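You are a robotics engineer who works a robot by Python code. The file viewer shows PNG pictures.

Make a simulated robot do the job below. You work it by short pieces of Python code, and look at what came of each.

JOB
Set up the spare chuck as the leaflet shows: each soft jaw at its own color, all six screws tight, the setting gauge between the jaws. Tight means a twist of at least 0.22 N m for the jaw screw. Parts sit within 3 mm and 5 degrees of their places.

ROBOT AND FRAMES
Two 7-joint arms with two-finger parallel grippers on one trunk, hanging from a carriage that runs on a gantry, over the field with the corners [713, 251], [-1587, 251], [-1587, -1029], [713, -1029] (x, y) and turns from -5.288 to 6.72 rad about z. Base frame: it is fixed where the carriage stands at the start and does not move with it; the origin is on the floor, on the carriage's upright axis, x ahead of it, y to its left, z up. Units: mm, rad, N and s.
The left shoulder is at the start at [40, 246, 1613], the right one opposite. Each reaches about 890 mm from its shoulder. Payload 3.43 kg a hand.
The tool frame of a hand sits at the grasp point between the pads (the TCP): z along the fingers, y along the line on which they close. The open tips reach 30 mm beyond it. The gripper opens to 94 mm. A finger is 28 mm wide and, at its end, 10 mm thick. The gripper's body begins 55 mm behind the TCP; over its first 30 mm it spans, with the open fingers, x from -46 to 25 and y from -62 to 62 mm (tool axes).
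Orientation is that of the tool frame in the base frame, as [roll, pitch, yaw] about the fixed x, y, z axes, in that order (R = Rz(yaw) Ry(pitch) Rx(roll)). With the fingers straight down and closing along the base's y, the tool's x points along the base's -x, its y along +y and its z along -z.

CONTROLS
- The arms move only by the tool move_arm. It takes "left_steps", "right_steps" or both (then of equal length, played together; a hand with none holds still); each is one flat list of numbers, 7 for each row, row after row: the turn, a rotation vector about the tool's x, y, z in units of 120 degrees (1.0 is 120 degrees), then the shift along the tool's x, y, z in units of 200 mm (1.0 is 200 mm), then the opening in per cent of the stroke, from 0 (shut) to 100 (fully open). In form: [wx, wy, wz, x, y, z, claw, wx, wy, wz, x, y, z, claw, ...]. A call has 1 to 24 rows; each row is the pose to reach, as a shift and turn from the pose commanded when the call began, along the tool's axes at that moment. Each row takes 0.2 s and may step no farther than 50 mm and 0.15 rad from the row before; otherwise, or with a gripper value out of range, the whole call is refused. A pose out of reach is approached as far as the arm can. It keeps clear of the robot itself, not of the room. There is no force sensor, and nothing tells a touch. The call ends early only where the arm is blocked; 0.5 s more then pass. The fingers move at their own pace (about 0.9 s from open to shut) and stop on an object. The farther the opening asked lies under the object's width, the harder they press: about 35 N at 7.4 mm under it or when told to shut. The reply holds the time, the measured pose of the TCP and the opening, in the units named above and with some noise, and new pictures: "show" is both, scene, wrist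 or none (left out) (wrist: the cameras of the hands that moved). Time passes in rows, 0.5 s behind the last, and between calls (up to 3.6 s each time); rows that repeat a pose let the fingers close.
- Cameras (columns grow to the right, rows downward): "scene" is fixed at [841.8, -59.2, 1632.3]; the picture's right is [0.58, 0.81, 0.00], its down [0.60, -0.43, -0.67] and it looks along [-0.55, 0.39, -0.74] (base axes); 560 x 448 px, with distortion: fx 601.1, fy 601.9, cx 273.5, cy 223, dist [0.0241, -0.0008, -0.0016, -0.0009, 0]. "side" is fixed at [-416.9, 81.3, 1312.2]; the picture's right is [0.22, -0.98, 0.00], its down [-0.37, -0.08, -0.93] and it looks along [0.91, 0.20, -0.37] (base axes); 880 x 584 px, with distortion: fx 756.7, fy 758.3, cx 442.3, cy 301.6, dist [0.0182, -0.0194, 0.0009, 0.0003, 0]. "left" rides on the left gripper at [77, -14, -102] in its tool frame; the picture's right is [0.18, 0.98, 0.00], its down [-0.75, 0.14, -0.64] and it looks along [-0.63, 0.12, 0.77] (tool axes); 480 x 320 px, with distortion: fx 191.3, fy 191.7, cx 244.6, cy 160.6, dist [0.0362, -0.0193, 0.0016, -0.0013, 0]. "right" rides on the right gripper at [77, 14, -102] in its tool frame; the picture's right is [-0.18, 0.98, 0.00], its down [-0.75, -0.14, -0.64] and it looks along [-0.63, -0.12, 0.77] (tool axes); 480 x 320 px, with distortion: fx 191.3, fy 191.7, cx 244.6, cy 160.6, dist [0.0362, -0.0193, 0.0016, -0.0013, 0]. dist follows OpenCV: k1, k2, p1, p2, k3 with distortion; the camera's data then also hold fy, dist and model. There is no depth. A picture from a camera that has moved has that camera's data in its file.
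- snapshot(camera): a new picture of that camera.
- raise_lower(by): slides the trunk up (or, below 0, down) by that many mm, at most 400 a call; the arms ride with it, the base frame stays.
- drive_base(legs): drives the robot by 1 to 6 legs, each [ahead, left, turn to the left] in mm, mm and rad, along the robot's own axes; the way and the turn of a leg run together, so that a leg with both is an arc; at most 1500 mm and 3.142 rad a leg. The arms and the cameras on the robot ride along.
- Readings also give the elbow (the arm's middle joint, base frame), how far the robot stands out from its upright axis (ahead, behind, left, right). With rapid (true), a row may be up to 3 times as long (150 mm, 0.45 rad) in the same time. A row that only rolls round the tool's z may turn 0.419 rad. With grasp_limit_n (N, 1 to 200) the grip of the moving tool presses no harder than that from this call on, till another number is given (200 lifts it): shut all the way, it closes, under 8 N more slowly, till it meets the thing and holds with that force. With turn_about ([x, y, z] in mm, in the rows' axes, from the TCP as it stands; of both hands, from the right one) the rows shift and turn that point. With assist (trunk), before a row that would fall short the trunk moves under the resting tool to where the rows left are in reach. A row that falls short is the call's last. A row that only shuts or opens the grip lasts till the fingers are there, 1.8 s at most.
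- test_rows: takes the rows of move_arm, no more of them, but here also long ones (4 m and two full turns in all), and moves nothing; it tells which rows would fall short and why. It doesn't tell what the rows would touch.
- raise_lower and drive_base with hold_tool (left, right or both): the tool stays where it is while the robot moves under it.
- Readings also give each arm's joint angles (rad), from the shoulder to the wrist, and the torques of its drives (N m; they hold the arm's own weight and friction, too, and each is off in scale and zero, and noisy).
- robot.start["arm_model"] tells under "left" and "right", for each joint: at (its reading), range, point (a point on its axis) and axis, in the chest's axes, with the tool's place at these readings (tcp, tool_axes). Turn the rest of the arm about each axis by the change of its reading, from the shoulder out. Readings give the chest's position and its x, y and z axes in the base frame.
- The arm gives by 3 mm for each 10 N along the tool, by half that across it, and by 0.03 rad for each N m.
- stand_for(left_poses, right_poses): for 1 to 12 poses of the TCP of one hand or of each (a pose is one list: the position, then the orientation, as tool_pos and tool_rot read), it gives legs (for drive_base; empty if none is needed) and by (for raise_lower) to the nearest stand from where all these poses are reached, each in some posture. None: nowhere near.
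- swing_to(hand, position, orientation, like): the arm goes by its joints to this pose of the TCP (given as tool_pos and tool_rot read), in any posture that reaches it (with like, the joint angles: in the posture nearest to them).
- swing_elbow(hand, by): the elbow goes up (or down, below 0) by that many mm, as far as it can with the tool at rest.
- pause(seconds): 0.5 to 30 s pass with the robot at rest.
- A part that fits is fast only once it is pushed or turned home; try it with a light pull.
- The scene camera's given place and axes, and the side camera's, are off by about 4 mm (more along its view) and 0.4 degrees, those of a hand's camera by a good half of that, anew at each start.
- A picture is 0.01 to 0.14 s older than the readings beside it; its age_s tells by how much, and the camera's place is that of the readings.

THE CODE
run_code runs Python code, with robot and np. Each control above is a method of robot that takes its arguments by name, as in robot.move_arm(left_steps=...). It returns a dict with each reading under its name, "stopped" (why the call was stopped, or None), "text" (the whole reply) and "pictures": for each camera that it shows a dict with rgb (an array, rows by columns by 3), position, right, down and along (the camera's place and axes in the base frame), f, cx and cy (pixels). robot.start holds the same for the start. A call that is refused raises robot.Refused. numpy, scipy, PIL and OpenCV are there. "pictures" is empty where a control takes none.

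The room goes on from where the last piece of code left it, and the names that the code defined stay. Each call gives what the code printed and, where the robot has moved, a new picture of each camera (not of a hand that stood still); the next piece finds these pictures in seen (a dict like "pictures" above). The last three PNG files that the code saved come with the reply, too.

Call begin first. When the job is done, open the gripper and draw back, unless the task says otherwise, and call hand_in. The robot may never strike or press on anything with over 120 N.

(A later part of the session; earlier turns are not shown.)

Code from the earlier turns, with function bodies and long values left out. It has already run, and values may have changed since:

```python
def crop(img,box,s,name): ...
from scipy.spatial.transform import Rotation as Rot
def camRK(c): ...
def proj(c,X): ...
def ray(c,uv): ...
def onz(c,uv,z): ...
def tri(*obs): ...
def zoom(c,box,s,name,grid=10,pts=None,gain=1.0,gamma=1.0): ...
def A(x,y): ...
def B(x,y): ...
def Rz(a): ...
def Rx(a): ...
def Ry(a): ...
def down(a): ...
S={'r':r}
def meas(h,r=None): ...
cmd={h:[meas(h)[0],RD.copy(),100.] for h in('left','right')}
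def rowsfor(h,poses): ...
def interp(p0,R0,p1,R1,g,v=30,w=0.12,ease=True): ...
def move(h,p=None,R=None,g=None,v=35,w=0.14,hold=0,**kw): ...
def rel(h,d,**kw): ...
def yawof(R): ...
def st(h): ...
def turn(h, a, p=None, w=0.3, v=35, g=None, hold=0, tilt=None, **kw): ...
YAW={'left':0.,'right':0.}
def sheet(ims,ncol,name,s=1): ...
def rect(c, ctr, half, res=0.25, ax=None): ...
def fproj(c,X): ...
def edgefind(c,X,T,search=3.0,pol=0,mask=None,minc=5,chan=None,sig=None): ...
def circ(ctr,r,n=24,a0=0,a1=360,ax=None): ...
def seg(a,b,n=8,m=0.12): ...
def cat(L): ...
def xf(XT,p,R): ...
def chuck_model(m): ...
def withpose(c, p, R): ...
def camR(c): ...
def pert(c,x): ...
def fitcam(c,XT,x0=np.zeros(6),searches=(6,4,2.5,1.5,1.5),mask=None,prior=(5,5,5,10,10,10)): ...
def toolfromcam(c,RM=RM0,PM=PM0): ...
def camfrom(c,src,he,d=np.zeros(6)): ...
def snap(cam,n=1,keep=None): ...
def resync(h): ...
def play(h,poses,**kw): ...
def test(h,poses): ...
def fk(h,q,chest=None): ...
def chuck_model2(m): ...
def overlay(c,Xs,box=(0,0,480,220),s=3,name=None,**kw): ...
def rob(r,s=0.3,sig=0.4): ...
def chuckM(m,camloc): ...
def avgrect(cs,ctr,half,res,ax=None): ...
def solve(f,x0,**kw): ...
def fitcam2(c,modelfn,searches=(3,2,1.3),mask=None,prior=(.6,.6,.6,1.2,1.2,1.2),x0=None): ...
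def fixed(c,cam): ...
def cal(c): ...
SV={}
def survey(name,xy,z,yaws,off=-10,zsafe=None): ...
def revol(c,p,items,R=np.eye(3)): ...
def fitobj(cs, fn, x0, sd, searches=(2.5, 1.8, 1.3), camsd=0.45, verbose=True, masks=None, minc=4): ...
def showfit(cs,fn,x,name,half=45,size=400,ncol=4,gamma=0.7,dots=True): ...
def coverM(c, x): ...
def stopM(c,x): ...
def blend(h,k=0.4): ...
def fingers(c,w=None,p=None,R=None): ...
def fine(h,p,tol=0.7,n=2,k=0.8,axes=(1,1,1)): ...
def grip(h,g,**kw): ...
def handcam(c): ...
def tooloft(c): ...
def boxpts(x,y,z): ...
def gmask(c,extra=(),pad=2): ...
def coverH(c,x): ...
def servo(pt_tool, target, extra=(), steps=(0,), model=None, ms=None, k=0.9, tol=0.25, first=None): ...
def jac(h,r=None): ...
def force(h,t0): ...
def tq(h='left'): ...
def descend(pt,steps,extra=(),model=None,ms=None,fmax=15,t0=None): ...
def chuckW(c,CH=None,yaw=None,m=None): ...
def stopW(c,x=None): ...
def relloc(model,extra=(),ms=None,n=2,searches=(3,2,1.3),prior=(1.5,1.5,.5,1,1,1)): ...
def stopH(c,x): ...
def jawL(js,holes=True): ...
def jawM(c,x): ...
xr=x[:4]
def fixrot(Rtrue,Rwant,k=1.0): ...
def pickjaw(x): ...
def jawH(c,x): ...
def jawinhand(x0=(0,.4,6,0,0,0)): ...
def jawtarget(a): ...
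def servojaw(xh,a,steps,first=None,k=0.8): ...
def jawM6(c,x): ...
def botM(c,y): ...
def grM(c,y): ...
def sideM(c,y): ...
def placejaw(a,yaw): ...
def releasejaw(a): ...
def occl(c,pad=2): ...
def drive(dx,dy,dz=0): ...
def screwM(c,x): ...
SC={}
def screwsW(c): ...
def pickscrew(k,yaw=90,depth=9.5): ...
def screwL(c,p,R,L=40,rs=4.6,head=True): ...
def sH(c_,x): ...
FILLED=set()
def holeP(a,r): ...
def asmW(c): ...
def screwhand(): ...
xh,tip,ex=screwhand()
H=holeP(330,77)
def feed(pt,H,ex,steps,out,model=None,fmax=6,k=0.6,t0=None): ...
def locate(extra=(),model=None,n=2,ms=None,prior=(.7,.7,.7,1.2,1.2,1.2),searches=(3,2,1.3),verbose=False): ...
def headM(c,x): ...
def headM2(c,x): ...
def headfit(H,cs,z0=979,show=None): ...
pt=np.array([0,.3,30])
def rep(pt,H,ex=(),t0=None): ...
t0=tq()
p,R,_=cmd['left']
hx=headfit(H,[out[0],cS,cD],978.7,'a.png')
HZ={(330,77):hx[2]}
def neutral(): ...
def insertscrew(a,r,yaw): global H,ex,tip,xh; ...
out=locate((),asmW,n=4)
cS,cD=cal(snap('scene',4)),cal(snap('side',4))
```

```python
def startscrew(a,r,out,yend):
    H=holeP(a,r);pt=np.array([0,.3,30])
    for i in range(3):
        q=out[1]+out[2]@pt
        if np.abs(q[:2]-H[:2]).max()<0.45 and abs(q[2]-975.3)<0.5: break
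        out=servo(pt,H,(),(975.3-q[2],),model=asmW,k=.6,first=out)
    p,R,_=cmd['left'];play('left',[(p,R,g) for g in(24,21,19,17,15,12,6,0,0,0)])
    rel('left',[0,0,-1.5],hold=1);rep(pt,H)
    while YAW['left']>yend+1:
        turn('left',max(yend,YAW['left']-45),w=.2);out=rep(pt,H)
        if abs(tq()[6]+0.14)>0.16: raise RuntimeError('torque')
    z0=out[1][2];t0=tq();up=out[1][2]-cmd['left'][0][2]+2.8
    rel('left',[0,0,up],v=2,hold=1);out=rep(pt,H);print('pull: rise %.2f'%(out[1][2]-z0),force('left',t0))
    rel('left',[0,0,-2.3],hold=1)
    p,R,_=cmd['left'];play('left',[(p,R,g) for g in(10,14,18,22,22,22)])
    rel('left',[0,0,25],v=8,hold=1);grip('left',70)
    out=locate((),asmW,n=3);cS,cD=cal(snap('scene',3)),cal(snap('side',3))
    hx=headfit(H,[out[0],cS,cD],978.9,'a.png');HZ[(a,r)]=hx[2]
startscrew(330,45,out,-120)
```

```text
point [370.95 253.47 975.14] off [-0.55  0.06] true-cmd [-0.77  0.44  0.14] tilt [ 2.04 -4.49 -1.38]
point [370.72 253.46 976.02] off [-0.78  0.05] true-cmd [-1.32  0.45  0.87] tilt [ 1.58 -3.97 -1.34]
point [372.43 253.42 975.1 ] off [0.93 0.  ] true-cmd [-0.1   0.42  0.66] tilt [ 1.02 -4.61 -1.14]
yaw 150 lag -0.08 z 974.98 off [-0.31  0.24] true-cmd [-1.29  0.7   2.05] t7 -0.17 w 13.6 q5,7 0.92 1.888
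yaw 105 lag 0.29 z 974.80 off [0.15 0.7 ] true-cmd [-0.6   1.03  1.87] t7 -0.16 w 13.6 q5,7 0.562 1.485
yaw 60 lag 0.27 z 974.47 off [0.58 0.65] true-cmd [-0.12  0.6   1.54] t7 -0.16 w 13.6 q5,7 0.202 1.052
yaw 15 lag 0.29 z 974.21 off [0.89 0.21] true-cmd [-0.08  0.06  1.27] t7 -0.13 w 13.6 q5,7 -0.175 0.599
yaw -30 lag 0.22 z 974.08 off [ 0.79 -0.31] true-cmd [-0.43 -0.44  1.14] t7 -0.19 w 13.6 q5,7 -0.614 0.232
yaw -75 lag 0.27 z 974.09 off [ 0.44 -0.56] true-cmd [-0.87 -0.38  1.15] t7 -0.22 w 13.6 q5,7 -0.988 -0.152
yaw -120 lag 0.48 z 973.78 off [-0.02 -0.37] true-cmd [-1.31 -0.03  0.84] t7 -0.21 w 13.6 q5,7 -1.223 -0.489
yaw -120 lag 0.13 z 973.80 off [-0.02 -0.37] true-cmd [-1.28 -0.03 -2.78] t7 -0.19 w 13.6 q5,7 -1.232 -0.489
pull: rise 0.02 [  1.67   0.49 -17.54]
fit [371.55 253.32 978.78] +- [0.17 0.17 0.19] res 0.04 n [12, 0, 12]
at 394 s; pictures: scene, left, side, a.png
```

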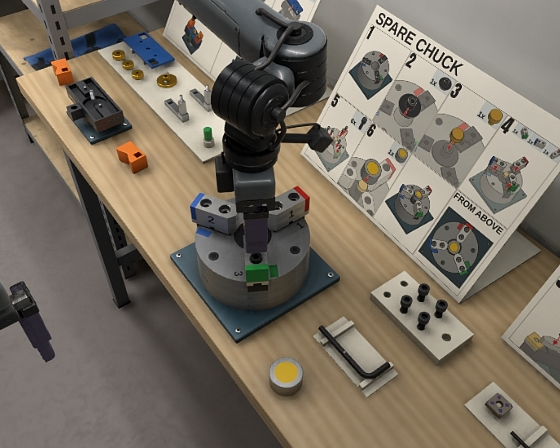

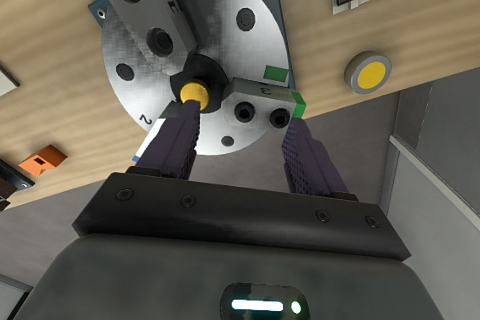

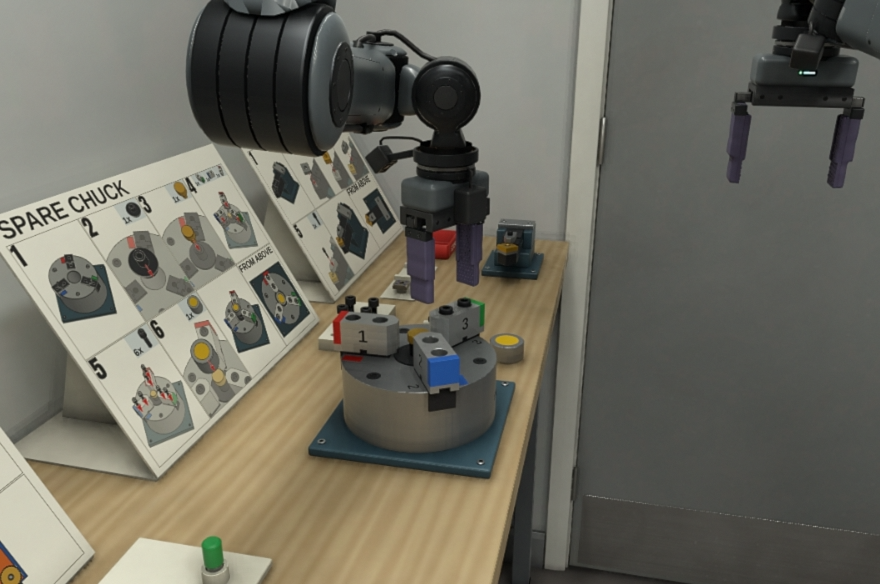

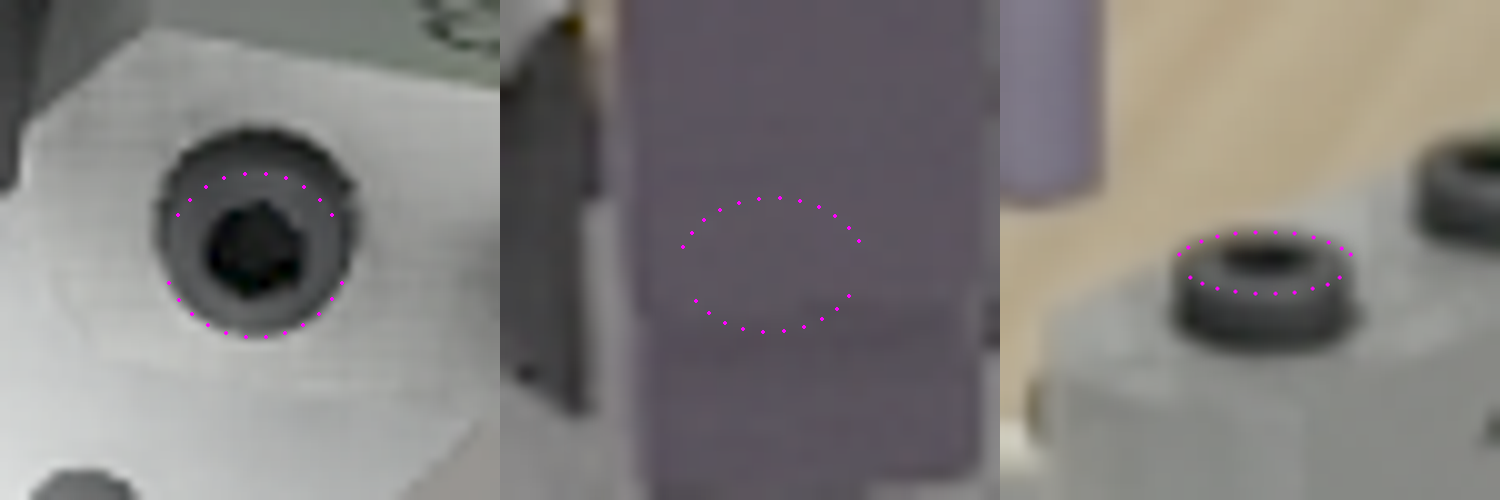

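```python
def fetch(k):
    turn('left',90,w=.3,p=np.r_[cmd['left'][0][:2],1045]);st('left')
    move('left',[480,380,1030]);move('left',np.r_[SC[k][:2],975]);blend('left',.3)
    pickscrew(k)
fetch(4)
out=insertscrew(90,77,150)
startscrew(90,77,locate((),asmW),-120)
```

```text
left p [ 372.6  254.  1044.8] d [ 0.06  0.77 -0.2 ] erot(mrad) [-2.  -0.6 -5.2] yaw 89.7 w 65.9 q [-0.572, 0.136, -0.257, 2.107, 0.429, -1.515, 1.428] tq [0.39, 1.04, -0.35, 8.14, -0.02, 0.07, -0.11]
point [540.85 408.   903.59] off [1.29 0.31] true-cmd [0.67 0.71 0.56] tilt [ 0.39 -0.15  1.36]
point [539.25 407.76 896.03] off [-0.31  0.06] true-cmd [ 0.04  0.66 -0.21] tilt [2.11 0.04 1.31]
point [539.29 408.19 891.51] off [-0.28  0.5 ] true-cmd [-0.15  1.12 -0.5 ] tilt [1.   0.15 3.3 ]
w 15.1 F [ 0.33  0.62 -0.48]
left p [539.5 407.2 967.7] d [-0.22  0.14  0.69] erot(mrad) [0.3 0.2 4. ] yaw 90.3 w 15.1 q [-0.005, -0.038, 0.319, 1.436, 0.227, -1.414, 1.031] tq [9.81, 3.67, -0.3, 8.11, -0.08, 0.09, -0.16]
fit [ 0.41  0.28 20.5   0.63  0.  ] +- [0.23 0.18 0.33 0.34 0.32] res 0.07 n [29]
left p [ 334.2  353.5 1043.9] d [1.27 0.48 0.9 ] erot(mrad) [ 1.2 -1.5 -1.2] yaw 150.0 w 15.1 q [-0.6, -0.182, 0.134, 2.131, 0.848, -1.473, 1.559] tq [-1.18, -0.22, -0.56, 8.01, 0.0, 0.15, -0.1]
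point [332.77 352.95 976.94] off [-0.16 -0.07] true-cmd [-0.13  0.72  0.64] tilt [ 1.55 -2.56 -1.92]
STOPPED None t: 423.1
left_tool_pos: [332.8, 352.8, 1040.5]
left_tool_rot: [-3.139, -0.001, -0.523]
left_gripper_width: 15.1
left_joint angles: [-0.527, -0.197, 0.12, 2.082, 1.206, -1.454, 1.213]
left_joint torques: [-0.07, 0.0, -0.6, 7.9, -0.05, 0.08, -0.14]
left_elbow: [40.0, 224.7, 1279.4]
left hand out of reach, approached as far as the arm can: row 2 (row 2: the arm would meet the robot's body; short by 6.0 mm and 0.0 rad)
right_tool_pos: [471.6, -105.4, 1150.2]
right_tool_rot: [3.141, -0.001, 3.141]
right_gripper_width: 93.7
right_joint angles: [-0.211, 0.045, -0.3, 2.14, -0.058, -1.925, 0.358]
right_joint torques: [4.96, -2.21, -0.1, 8.35, -0.08, -0.04, 0.05]
right_elbow: [143.3, -213.4, 1243.8]
left joints allow a turn about the tool's z of: [0.0, -1.92]
trunk travel left (down, up): [-736.0, 45.0]
robot x, y, heading: [139.2, 40.7, 0.003]
stands out: [381.0, 170.0, 367.0, 317.0]
chest position: [141.8, 39.9, 1581.6]
chest axes: [[1.0, -0.0024, 0.0], [0.0024, 1.0, 0.0], [0.0, 0.0, 1.0]]
Traceback (most recent call last):
  File "code23", line 9, in servo
    rel('left',d,v=5,hold=1)
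    ~~~^^^^^^^^^^^^^^^^^^^^^
  File "code5", line 45, in rel
    def rel(h,d,**kw): return move(h,cmd[h][0]+np.array(d,float),**kw)
                              ~~~~^^^^^^^^^^^^^^^^^^^^^^^^^^^^^^^^^^^^
  File "code5", line 44, in move
    return play(h,ps,**kw)
  File "code12", line 12, in play
    print('STOPPED',r['stopped'],r['text']); resync(h); raise RuntimeError('stopped')
                                                        ^^^^^^^^^^^^^^^^^^^^^^^^^^^^^
RuntimeError: stopped
at 423 s; pictures: scene, left, side
```

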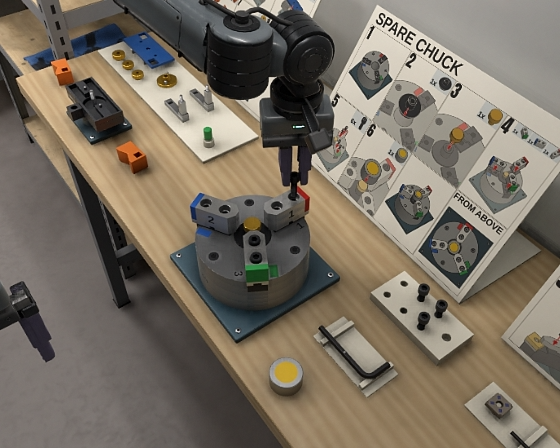

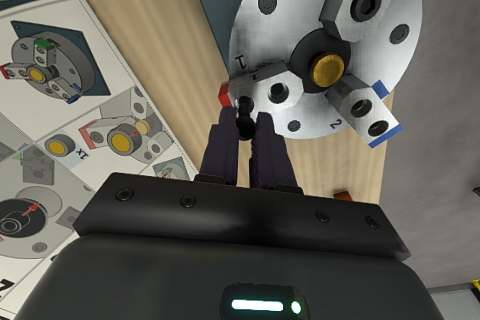

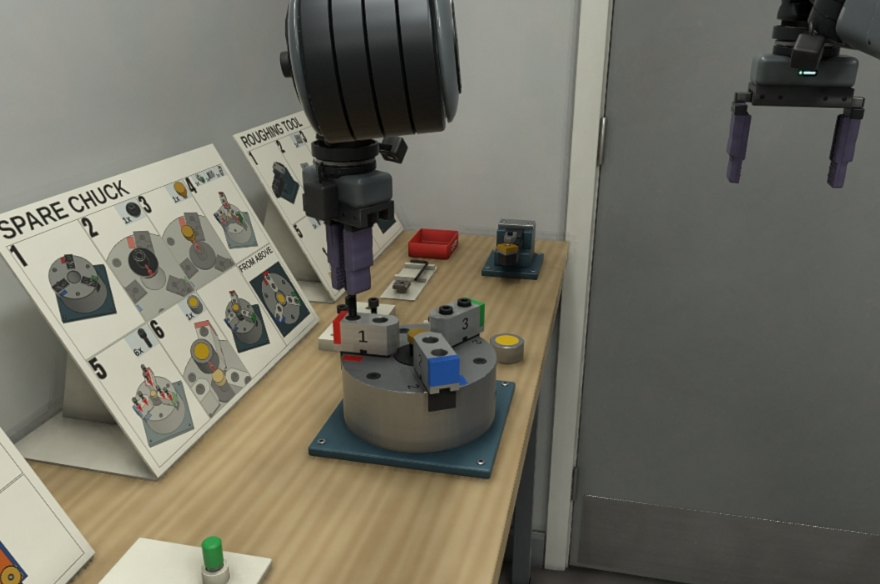

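```python
cmd['left'][1]=down(150)
turn('left',90,p=cmd['left'][0]+[0,0,12]);st('left')
def stand(x,y,zc=None):
    r=S['r'];cp=r['chest position']
    dz=0 if zc is None else min(zc-cp[2],r['trunk travel left (down, up)'][1]-3)
    if abs(dz)<4: dz=0
    if dz>0: drive(0,0,float(dz));dz=0
    drive(x-cp[0],y-cp[1],float(dz))
stand(40,70,1620);st('left');print(S['r']['left_elbow'])
```

```text
left p [ 331.3  354.2 1050.3] d [-1.5  1.4 -2.2] erot(mrad) [1.  3.6 0.8] yaw 90.0 w 15.1 q [-0.627, -0.155, 0.129, 2.157, 0.761, -1.497, 0.62] tq [-1.24, 0.58, -0.49, 8.49, -0.01, 0.13, -0.08]
[139.2, 40.7, 0.003] [142.5, 41.6, 1620.0] [-775.0, 6.0]
[41.1, 68.6, -0.001] [39.2, 71.9, 1620.5] [-774.0, 7.0]
left p [ 228.1  384.9 1090.5] d [-1.5  1.4 -2.2] erot(mrad) [2.  6.6 5.8] yaw 90.3 w 15.1 q [-0.63, -0.152, 0.127, 2.161, 0.745, -1.501, 0.639] tq [-0.98, -0.15, 0.1, 8.42, -0.12, 0.14, -0.16]
[-91.9, 270.4, 1332.0]
at 428 s; pictures: scene, right, left, side
```

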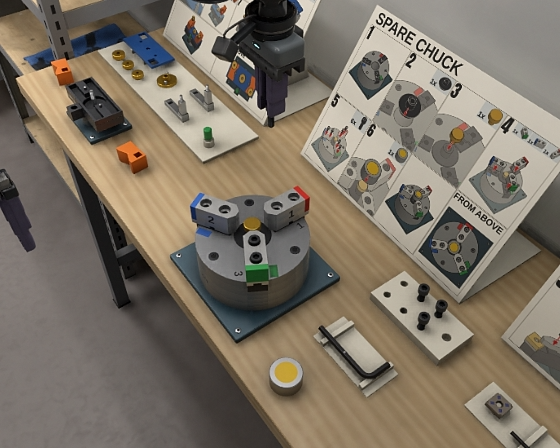

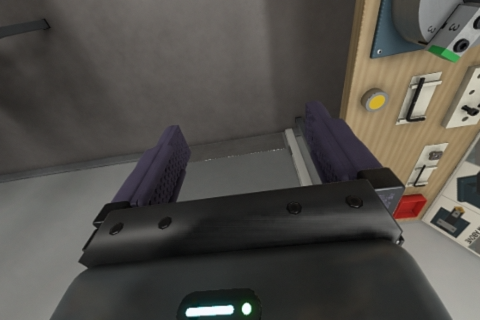

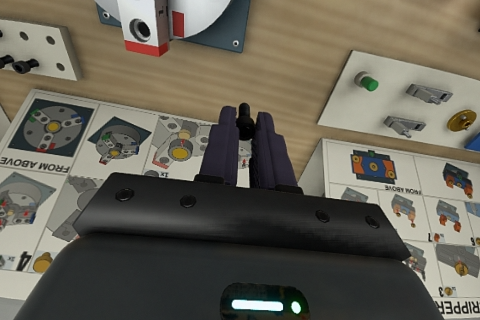

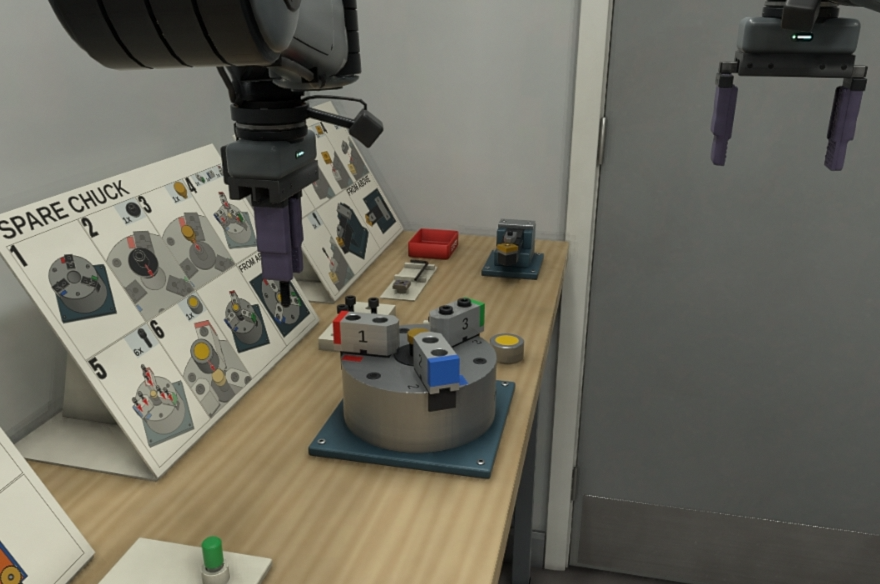

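```python
def elbowdown(by=-40):
    r=robot.swing_elbow(hand='left',by=by);S['r']=r;print('elbow',r['left_elbow'],'q',r['left_joint angles'])
def insertscrew(a,r,yaw=90):
    global xh,tip,ex,H
    H=holeP(a,r)
    move('left',np.r_[cmd['left'][0][:2],max(1058,cmd['left'][0][2])])
    turn('left',yaw,np.r_[H[:2],1058],hold=1);blend('left',.4)
    if abs(S['r']['left_joint angles'][4])>0.4: elbowdown()
    move('left',np.r_[H[:2],1043],down(yaw),v=8,hold=1);st('left')
    out=servo(tip,H,ex,(-5,-5,-3),model=asmW,k=.7)
    out=feed(tip,H,ex,[-3,-3,-3,-3,-4,-4],out)
    if out[1][2]>1012.5: raise RuntimeError('screw did not go in')
    out=feed(tip,H,ex,[1005.2-out[1][2]],out)
    p,R,_=cmd['left'];play('left',[(p,R,g) for g in(12,16,20,24,28,28,28)])
    FILLED.add((a,r));return out
xh,tip,ex=screwhand()
out=insertscrew(90,77,90)
startscrew(90,77,locate((),asmW),-180)
```

```text
fit [ 0.44  0.31 20.48  0.66  0.03] +- [0.24 0.18 0.33 0.35 0.32] res 0.07 n [28]
elbow [16.2, 302.9, 1288.4] q [-0.276, -0.035, -0.073, 1.82, 1.182, -1.513, 0.456]
left p [ 332.5  354.5 1040.1] d [-0.43  1.48 -2.9 ] erot(mrad) [2.  6.6 4.8] yaw 90.3 w 15.1 q [-0.257, -0.133, 0.016, 1.775, 1.166, -1.435, 0.365] tq [4.51, -0.25, -1.1, 8.02, 0.0, -0.01, -0.11]
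point [332.65 352.87 973.91] off [-0.28 -0.15] true-cmd [-0.57  1.14 -2.41] tilt [2.02 5.16 4.58]
point [332.86 352.6  968.84] off [-0.07 -0.43] true-cmd [-0.55  0.88 -2.48] tilt [-0.04  5.32  4.85]
point [332.55 353.03 965.69] off [-0.38  0.01] true-cmd [-0.97  0.91 -2.63] tilt [1.77 3.5  5.65]
pt z 963.66 off [0.36 0.56] tcp z 1025.34 true-cmd [-0.43  1.45 -1.66] F [-0.68 -0.39  0.7 ] t7 -0.15
pt z 959.60 off [0.38 0.35] tcp z 1021.28 true-cmd [-0.24  1.6  -2.72] F [ 0.41 -0.43 -0.18] t7 -0.13
pt z 956.51 off [0.21 0.68] tcp z 1018.19 true-cmd [-0.08  2.11 -2.81] F [ 0.84 -0.15 -1.12] t7 -0.18
pt z 953.44 off [-0.32 -0.49] tcp z 1015.12 true-cmd [-0.57  1.39 -2.88] F [-0.08 -0.56  0.08] t7 -0.15
pt z 950.20 off [0.18 0.11] tcp z 1011.88 true-cmd [-0.26  1.68 -2.12] F [ 0.74 -0.39 -0.74] t7 -0.15
pt z 945.45 off [ 0.38 -0.23] tcp z 1007.13 true-cmd [ 0.04  1.41 -2.87] F [ 0.38 -0.76 -0.36] t7 -0.14
pt z 943.19 off [ 0.23 -0.3 ] tcp z 1004.87 true-cmd [ 0.22  1.2  -3.2 ] F [-0.41  0.15  0.17] t7 -0.16
point [332.61 352.92 975.84] off [-0.32 -0.1 ] true-cmd [-0.24  0.9  -2.76] tilt [2.25 5.05 5.33]
point [332.64 352.91 975.7 ] off [-0.29 -0.11] true-cmd [-0.39  0.9  -2.36] tilt [2.07 5.19 4.48]
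yaw 90 lag 0.25 z 975.65 off [-0.07 -0.06] true-cmd [-0.18  0.95 -0.91] t7 -0.15 w 13.3 q5,7 0.703 0.71
yaw 45 lag 0.35 z 975.18 off [-0.09 -0.02] true-cmd [-0.44  0.74 -1.38] t7 -0.18 w 13.3 q5,7 0.333 0.33
yaw 0 lag 0.13 z 975.50 off [-0.29  0.08] true-cmd [-0.91  0.77 -1.05] t7 -0.16 w 13.3 q5,7 -0.058 -0.075
yaw -45 lag 0.26 z 975.55 off [-0.27  0.26] true-cmd [-1.19  1.11 -1.01] t7 -0.18 w 13.3 q5,7 -0.449 -0.468
yaw -90 lag 0.08 z 975.12 off [-0.09  0.21] true-cmd [-1.03  1.4  -1.44] t7 -0.18 w 13.3 q5,7 -0.822 -0.822
  locate: true-meas [ 0.45 -0.86 -1.17] [ 0.61 -0.06  0.14] n 97 res 0.21
yaw -135 lag -0.01 z 974.53 off [ 0.   -0.03] true-cmd [-0.74  1.29 -2.03] t7 -0.16 w 13.3 q5,7 -1.065 -1.175
yaw -180 lag 0.07 z 974.28 off [-0.06 -0.06] true-cmd [-0.58  1.34 -2.27] t7 -0.14 w 13.3 q5,7 -1.101 -1.655
yaw -180 lag -0.13 z 974.31 off [-0.12 -0.05] true-cmd [-0.64  1.35 -2.78] t7 -0.08 w 13.3 q5,7 -1.1 -1.655
pull: rise 0.02 [ 0.44  0.58 -2.91]
fit [332.82 353.05 978.83] +- [0.16 0.16 0.21] res 0.05 n [12, 12, 12]
at 461 s; pictures: scene, left, side, a.png
```

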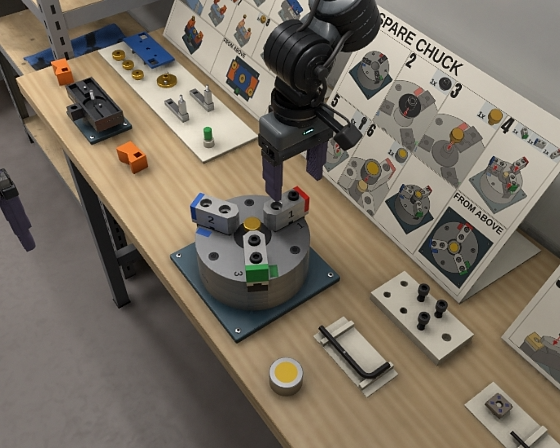

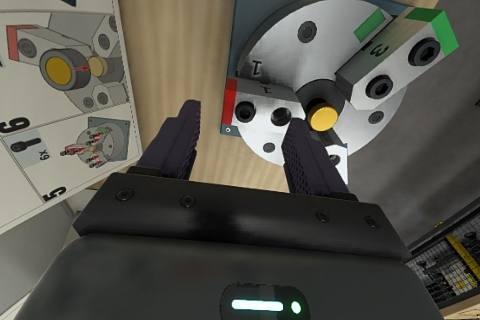

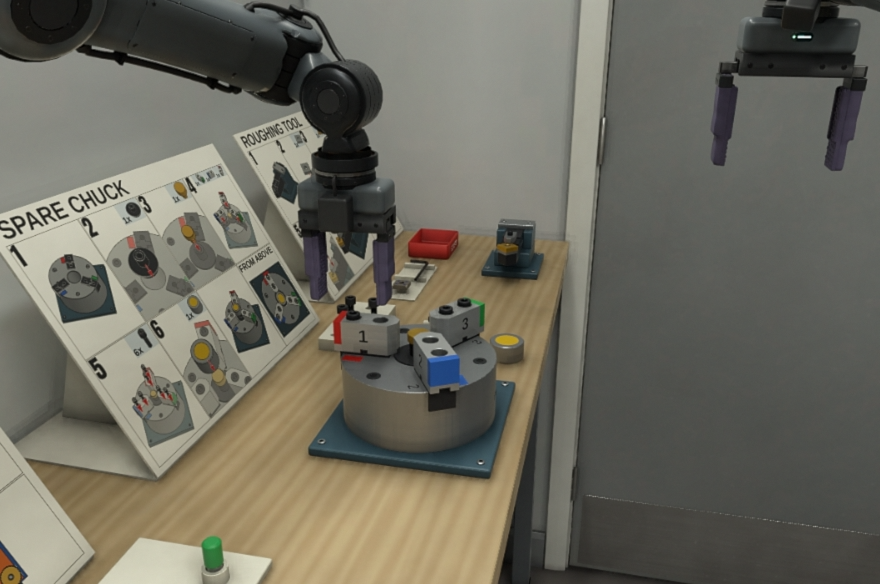

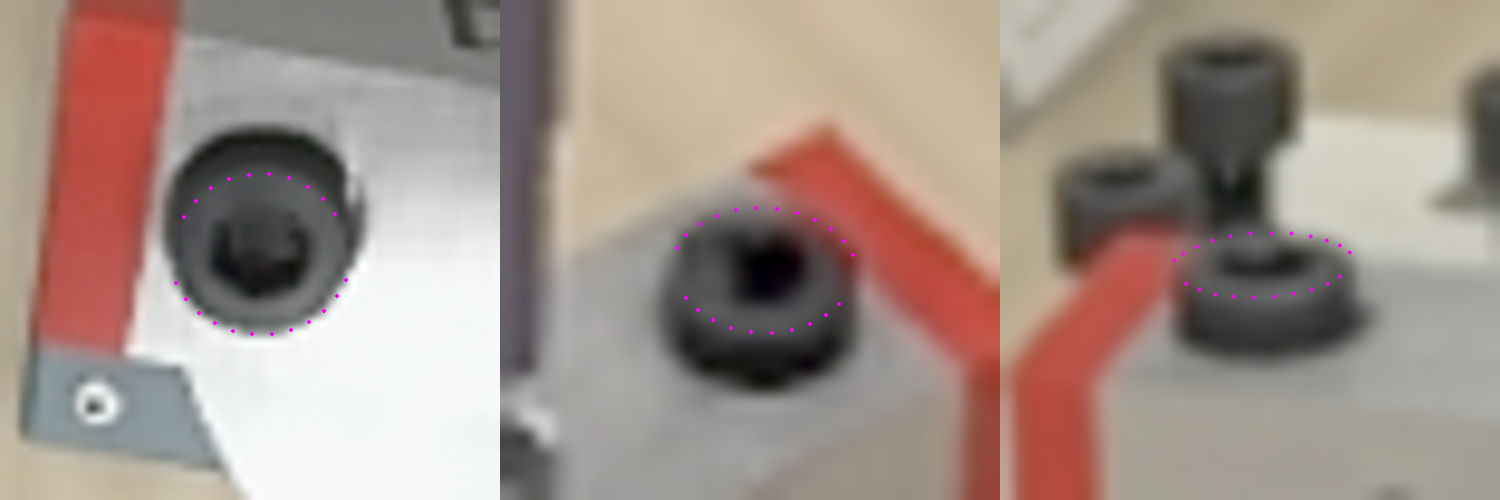

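```python
def fetch(k):
    global xh,tip,ex
    turn('left',90,w=.3,p=np.r_[cmd['left'][0][:2],1045]);blend('left',.5)
    stand(170,70)
    move('left',[490,390,1030],down(90));blend('left',.5);move('left',np.r_[SC[k][:2],975],down(90));blend('left',.5)
    if abs(S['r']['left_joint angles'][4])>0.3: elbowdown()
    st('left')
    pickscrew(k)
    move('left',[480,370,1058],hold=1);xh,tip,ex=screwhand()
    stand(40,70);blend('left',.6)
fetch(3)
out=insertscrew(90,45,90)
startscrew(90,45,locate((),asmW),-180)
```

```text
[168.8, 72.2, 0.004] [169.6, 71.0, 1622.3] [-774.0, 7.0]
left p [539.4 443.9 974.9] d [-0.11  0.17 -0.05] erot(mrad) [0.5 2.3 0.9] yaw 90.1 w 66.0 q [-0.035, -0.07, 0.38, 1.389, 0.22, -1.328, 0.976] tq [7.98, 3.43, -0.7, 8.35, -0.03, 0.14, -0.14]
point [539.9  443.19 902.99] off [ 0.29 -0.36] true-cmd [ 0.64 -0.97 -0.59] tilt [ 0.46 -0.22  1.23]
point [539.68 443.49 896.51] off [ 0.06 -0.06] true-cmd [ 0.64 -0.88 -0.88] tilt [-1.84  0.29  1.99]
point [539.4  443.71 891.56] off [-0.22  0.15] true-cmd [ 0.36 -0.67 -1.12] tilt [-1.67  0.17  2.03]
w 14.5 F [ 0.24  0.43 -0.13]
left p [538.8 444.2 966.2] d [-0.6  -0.21 -1.48] erot(mrad) [ 0.5 -1.7  3.9] yaw 90.3 w 14.5 q [-0.023, -0.073, 0.391, 1.356, 0.229, -1.302, 0.958] tq [8.94, 3.69, -0.46, 7.77, -0.12, 0.12, -0.14]
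fit [ 0.12  0.23 20.47  0.64  0.07] +- [0.24 0.19 0.33 0.37 0.33] res 0.10 n [28]
[40.4, 68.9, -0.002] [41.1, 70.9, 1620.9] [-774.0, 7.0]
elbow [1.4, 323.5, 1289.7] q [-0.328, 0.028, -0.192, 1.868, 0.942, -1.525, 0.82]
left p [ 332.5  320.2 1042.2] d [-0.47 -0.82 -0.8 ] erot(mrad) [1.  0.6 4.8] yaw 90.3 w 14.5 q [-0.328, -0.044, -0.126, 1.826, 0.901, -1.468, 0.778] tq [3.52, -0.15, -0.75, 8.31, 0.07, 0.11, -0.1]
point [332.89 320.56 976.38] off [-0.08 -0.46] true-cmd [-0.25 -0.64  0.05] tilt [0.64 2.02 2.93]
point [333.43 321.19 971.59] off [0.45 0.17] true-cmd [ 0.18 -0.37  0.25] tilt [1.15 0.43 3.15]
point [333.53 321.03 969.31] off [0.56 0.01] true-cmd [ 0.6  -0.41  0.98] tilt [1.08 0.38 2.88]
pt z 966.39 off [-0.29  0.57] tcp z 1028.06 true-cmd [0.06 0.19 1.06] F [0.42 0.62 0.69] t7 -0.16
pt z 962.91 off [-0.18  0.42] tcp z 1024.58 true-cmd [0.07 0.38 0.58] F [ 1.45  0.86 -1.65] t7 -0.17
pt z 959.64 off [-0.38  0.15] tcp z 1021.31 true-cmd [-0.29  0.36  0.31] F [-0.82  0.83  1.24] t7 -0.12
pt z 956.86 off [ 0.13 -0.37] tcp z 1018.53 true-cmd [-0.01 -0.06  0.53] F [-0.99  1.14  1.31] t7 -0.15
pt z 952.69 off [ 0.44 -0.26] tcp z 1014.36 true-cmd [ 0.42 -0.16  0.36] F [ 1.49  0.38 -1.54] t7 -0.18
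pt z 948.23 off [-0.59  0.61] tcp z 1009.90 true-cmd [-0.38  0.57 -0.1 ] F [ 0.8   1.62 -0.58] t7 -0.19
pt z 943.90 off [ 0.38 -0.02] tcp z 1005.57 true-cmd [0.33 0.26 0.27] F [-1.    0.17  0.28] t7 -0.13
point [331.98 321.35 975.58] off [-0.99  0.33] true-cmd [-0.65  0.36  0.61] tilt [ 1.38  1.4  -2.37]
point [332.99 320.65 975.57] off [ 0.02 -0.37] true-cmd [-0.24 -0.14  0.89] tilt [ 1.05  1.14 -2.33]
yaw 90 lag -0.14 z 975.43 off [-0.2  -0.25] true-cmd [-0.42  0.    2.24] t7 -0.13 w 13.5 q5,7 0.773 0.73
yaw 45 lag 0.17 z 974.99 off [-0.44 -0.14] true-cmd [-0.72  0.01  1.81] t7 -0.19 w 13.5 q5,7 0.407 0.361
yaw 0 lag 0.34 z 975.02 off [-0.42  0.03] true-cmd [-0.76  0.02  1.83] t7 -0.17 w 13.5 q5,7 0.024 -0.033
yaw -45 lag 0.08 z 974.97 off [-0.23  0.46] true-cmd [-0.86  0.63  1.79] t7 -0.16 w 13.5 q5,7 -0.374 -0.435
yaw -90 lag 0.01 z 974.68 off [-0.03  0.41] true-cmd [-0.68  0.71  1.49] t7 -0.17 w 13.5 q5,7 -0.75 -0.796
yaw -135 lag -0.11 z 974.24 off [0.04 0.27] true-cmd [-0.64  0.76  1.06] t7 -0.16 w 13.5 q5,7 -1.023 -1.145
yaw -180 lag -0.35 z 974.06 off [0.12 0.19] true-cmd [-0.37  0.78  0.88] t7 -0.19 w 13.5 q5,7 -1.1 -1.595
yaw -180 lag -0.28 z 974.21 off [0.08 0.09] true-cmd [-0.42  0.6  -2.66] t7 -0.16 w 13.5 q5,7 -1.1 -1.592
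pull: rise 0.14 [  3.72   0.51 -14.8 ]
fit [332.87 321.11 978.88] +- [0.16 0.15 0.18] res 0.06 n [12, 12, 12]
at 522 s; pictures: scene, left, side, a.png
```

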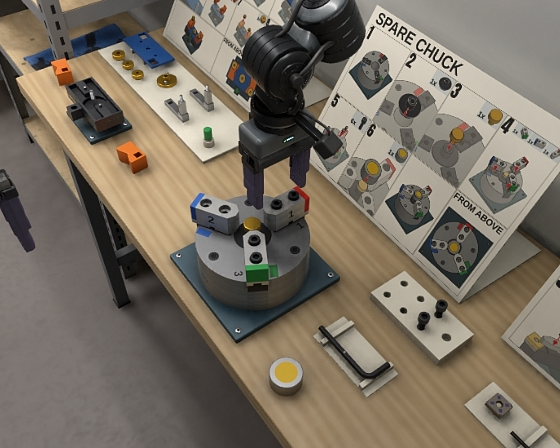

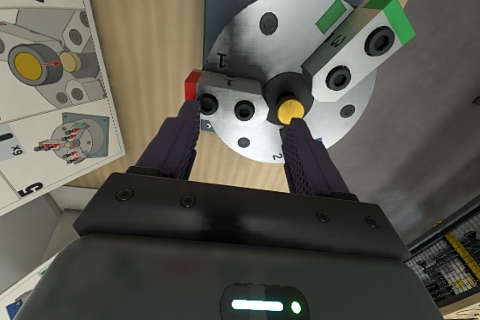

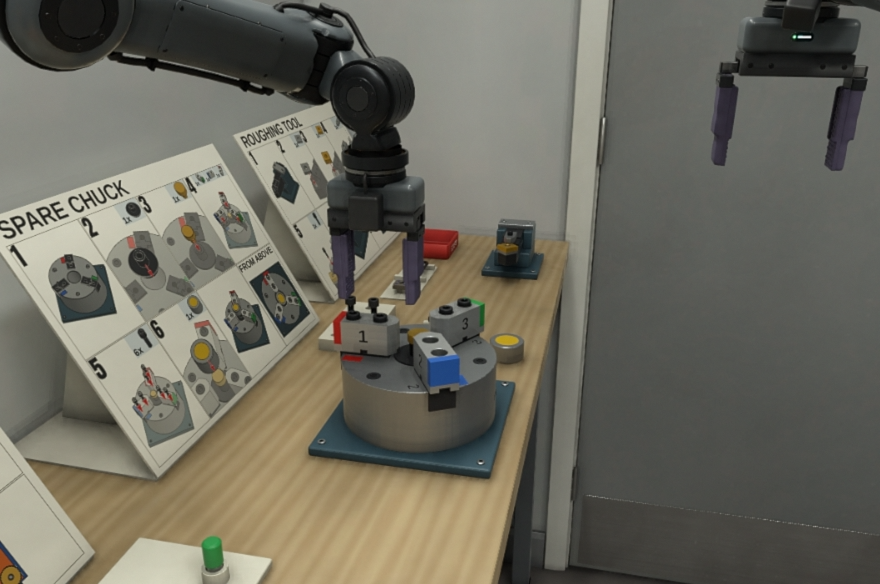

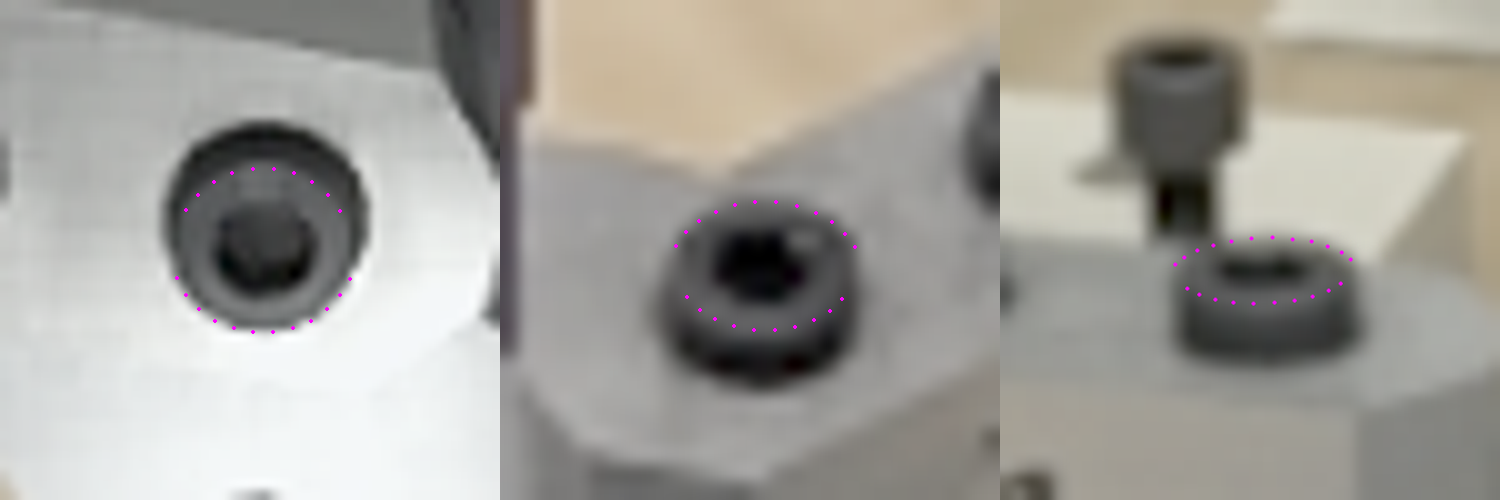

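```python
fetch(6)
out=insertscrew(210,77,90)
startscrew(210,77,locate((),asmW),-180)
def cbM(c,y):
    L=[]
    for s in(16,-16):
        p=xr[:3]+Rz(xr[3])@[s,0,0];L.append(revol(c,p,[('far',y[1],-y[0],70)]))
    return cat(L)
y,cc=fitobj(SV['jr'],cbM,[10,5.7],[3,.3],camsd=.3)
showfit(cc,cbM,y,'b.png',35,500,3)
```

```text
[168.4, 69.9, 0.002] [169.8, 70.7, 1620.8] [-774.0, 7.0]
left p [576.  408.7 974.1] d [ 0.27  0.43 -0.45] erot(mrad) [-0.5  2.8 -2.6] yaw 89.7 w 66.2 q [0.038, -0.059, 0.278, 1.302, 0.271, -1.316, 1.028] tq [9.64, 1.81, -0.99, 8.24, -0.08, 0.17, -0.15]
point [575.49 407.7  904.18] off [ 0.02 -0.14] true-cmd [0.26 0.2  0.19] tilt [ 0.39 -0.32  5.29]
point [575.5  407.45 897.02] off [ 0.04 -0.39] true-cmd [ 0.29 -0.16  0.41] tilt [0.49 0.2  5.67]
point [575.05 407.15 892.32] off [-0.42 -0.7 ] true-cmd [-0.17 -0.75  0.92] tilt [ 0.35 -0.05  5.47]
w 14.8 F [0.06 0.15 0.03]
left p [575.3 408.3 966.1] d [-0.29  0.39 -0.29] erot(mrad) [-0.5  0.8  3.4] yaw 90.0 w 14.8 q [0.051, -0.066, 0.288, 1.267, 0.286, -1.29, 1.014] tq [10.36, 2.38, -0.79, 7.76, -0.06, 0.15, -0.15]
fit [-0.53  0.33 20.4   0.51 -0.01] +- [0.24 0.18 0.33 0.36 0.33] res 0.11 n [28]
[37.9, 71.9, 0.002] [39.1, 69.9, 1620.6] [-774.0, 7.0]
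elbow [-24.4, 321.7, 1298.3] q [-0.389, 0.063, -0.531, 1.916, 1.429, -1.429, 0.661]
left p [ 266.4  238.  1043.2] d [0.33 0.55 0.2 ] erot(mrad) [-0.   3.6  1.8] yaw 90.1 w 14.8 q [-0.45, -0.061, -0.396, 1.89, 1.227, -1.339, 0.691] tq [1.05, -2.74, -1.98, 7.79, 0.06, 0.03, -0.13]
point [266.07 237.19 977.67] off [ 0.   -0.26] true-cmd [-0.11  0.35  1.27] tilt [-0.36  3.31  1.96]
point [266.4  237.17 971.91] off [ 0.34 -0.29] true-cmd [0.23 0.15 0.51] tilt [-0.53  3.38  0.58]
point [266.29 236.91 968.6 ] off [ 0.22 -0.54] true-cmd [ 0.33 -0.32  0.2 ] tilt [-0.24  3.    2.19]
pt z 965.99 off [-0.24  0.21] tcp z 1027.59 true-cmd [-0.01  0.1   0.59] F [-1.92  0.64  2.66] t7 -0.12
pt z 962.53 off [-0.32  0.35] tcp z 1024.13 true-cmd [-0.23  0.39  0.13] F [0.03 0.44 0.03] t7 -0.13
pt z 959.98 off [ 0.21 -0.73] tcp z 1021.58 true-cmd [ 0.16 -0.48  0.58] F [-1.96  0.84  2.72] t7 -0.11
pt z 956.34 off [0.23 0.72] tcp z 1017.94 true-cmd [ 0.27  0.5  -0.06] F [0.16 0.47 0.07] t7 -0.14
pt z 952.41 off [-0.02 -0.42] tcp z 1014.01 true-cmd [ 0.03 -0.16  0.01] F [ 0.46  0.28 -0.57] t7 -0.14
pt z 948.23 off [-0.15 -0.28] tcp z 1009.83 true-cmd [ 0.01 -0.27 -0.17] F [0.36 0.44 0.01] t7 -0.11
pt z 944.16 off [-0.05 -0.75] tcp z 1005.76 true-cmd [ 0.02 -0.93  0.39] F [-1.72 -0.12  2.48] t7 -0.14
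point [265.36 237.36 975.49] off [-0.71 -0.09] true-cmd [-0.69 -0.62  0.37] tilt [-0.61  2.94  2.55]
point [265.41 237.22 975.56] off [-0.66 -0.23] true-cmd [-1.06 -0.76  0.63] tilt [-0.75  2.96  2.77]
point [266.04 238.1  974.45] off [-0.02  0.65] true-cmd [-0.82 -0.02 -0.22] tilt [-0.73  2.92  2.47]
yaw 90 lag 0.15 z 974.78 off [-0.16  0.25] true-cmd [-0.95 -0.41  1.61] t7 -0.12 w 13.4 q5,7 0.829 0.934
yaw 45 lag 0.22 z 975.13 off [-0.24  0.25] true-cmd [-1.18 -0.58  1.96] t7 -0.16 w 13.4 q5,7 0.517 0.6
yaw 0 lag 0.11 z 974.08 off [0.19 0.14] true-cmd [-0.95 -0.9   0.91] t7 -0.17 w 13.4 q5,7 0.15 0.237
yaw -45 lag 0.15 z 974.20 off [ 0.21 -0.01] true-cmd [-1.01 -0.87  1.03] t7 -0.18 w 13.4 q5,7 -0.237 -0.138
  locate: true-meas [0.22 0.77 0.29] [0.08 0.05 2.7 ] n 159 res 0.20
yaw -90 lag 0.11 z 973.79 off [-0.05  0.09] true-cmd [-1.43 -0.57  0.62] t7 -0.17 w 13.4 q5,7 -0.607 -0.485
yaw -135 lag 0.20 z 973.55 off [-0.43  0.11] true-cmd [-1.79 -0.29  0.38] t7 -0.25 w 13.4 q5,7 -0.883 -0.822
yaw -180 lag 0.03 z 973.99 off [-0.21  0.12] true-cmd [-1.28 -0.27  0.82] t7 -0.18 w 13.4 q5,7 -0.991 -1.269
  locate: true-meas [0.55 0.95 0.55] [-0.42 -0.6  -1.27] n 118 res 0.20
yaw -180 lag -0.07 z 974.05 off [-0.14  0.14] true-cmd [-1.1  -0.19 -2.74] t7 -0.14 w 13.4 q5,7 -0.997 -1.267
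pull: rise 0.06 [-0.02  1.04 -7.33]
fit [265.96 237.56 979.  ] +- [0.16 0.15 0.17] res 0.09 n [12, 12, 12]
fit [10.22  5.98] +- [0.65 0.17] res 0.20 n [24, 23, 24]
at 585 s; pictures: scene, left, side, a.png, b.png
```

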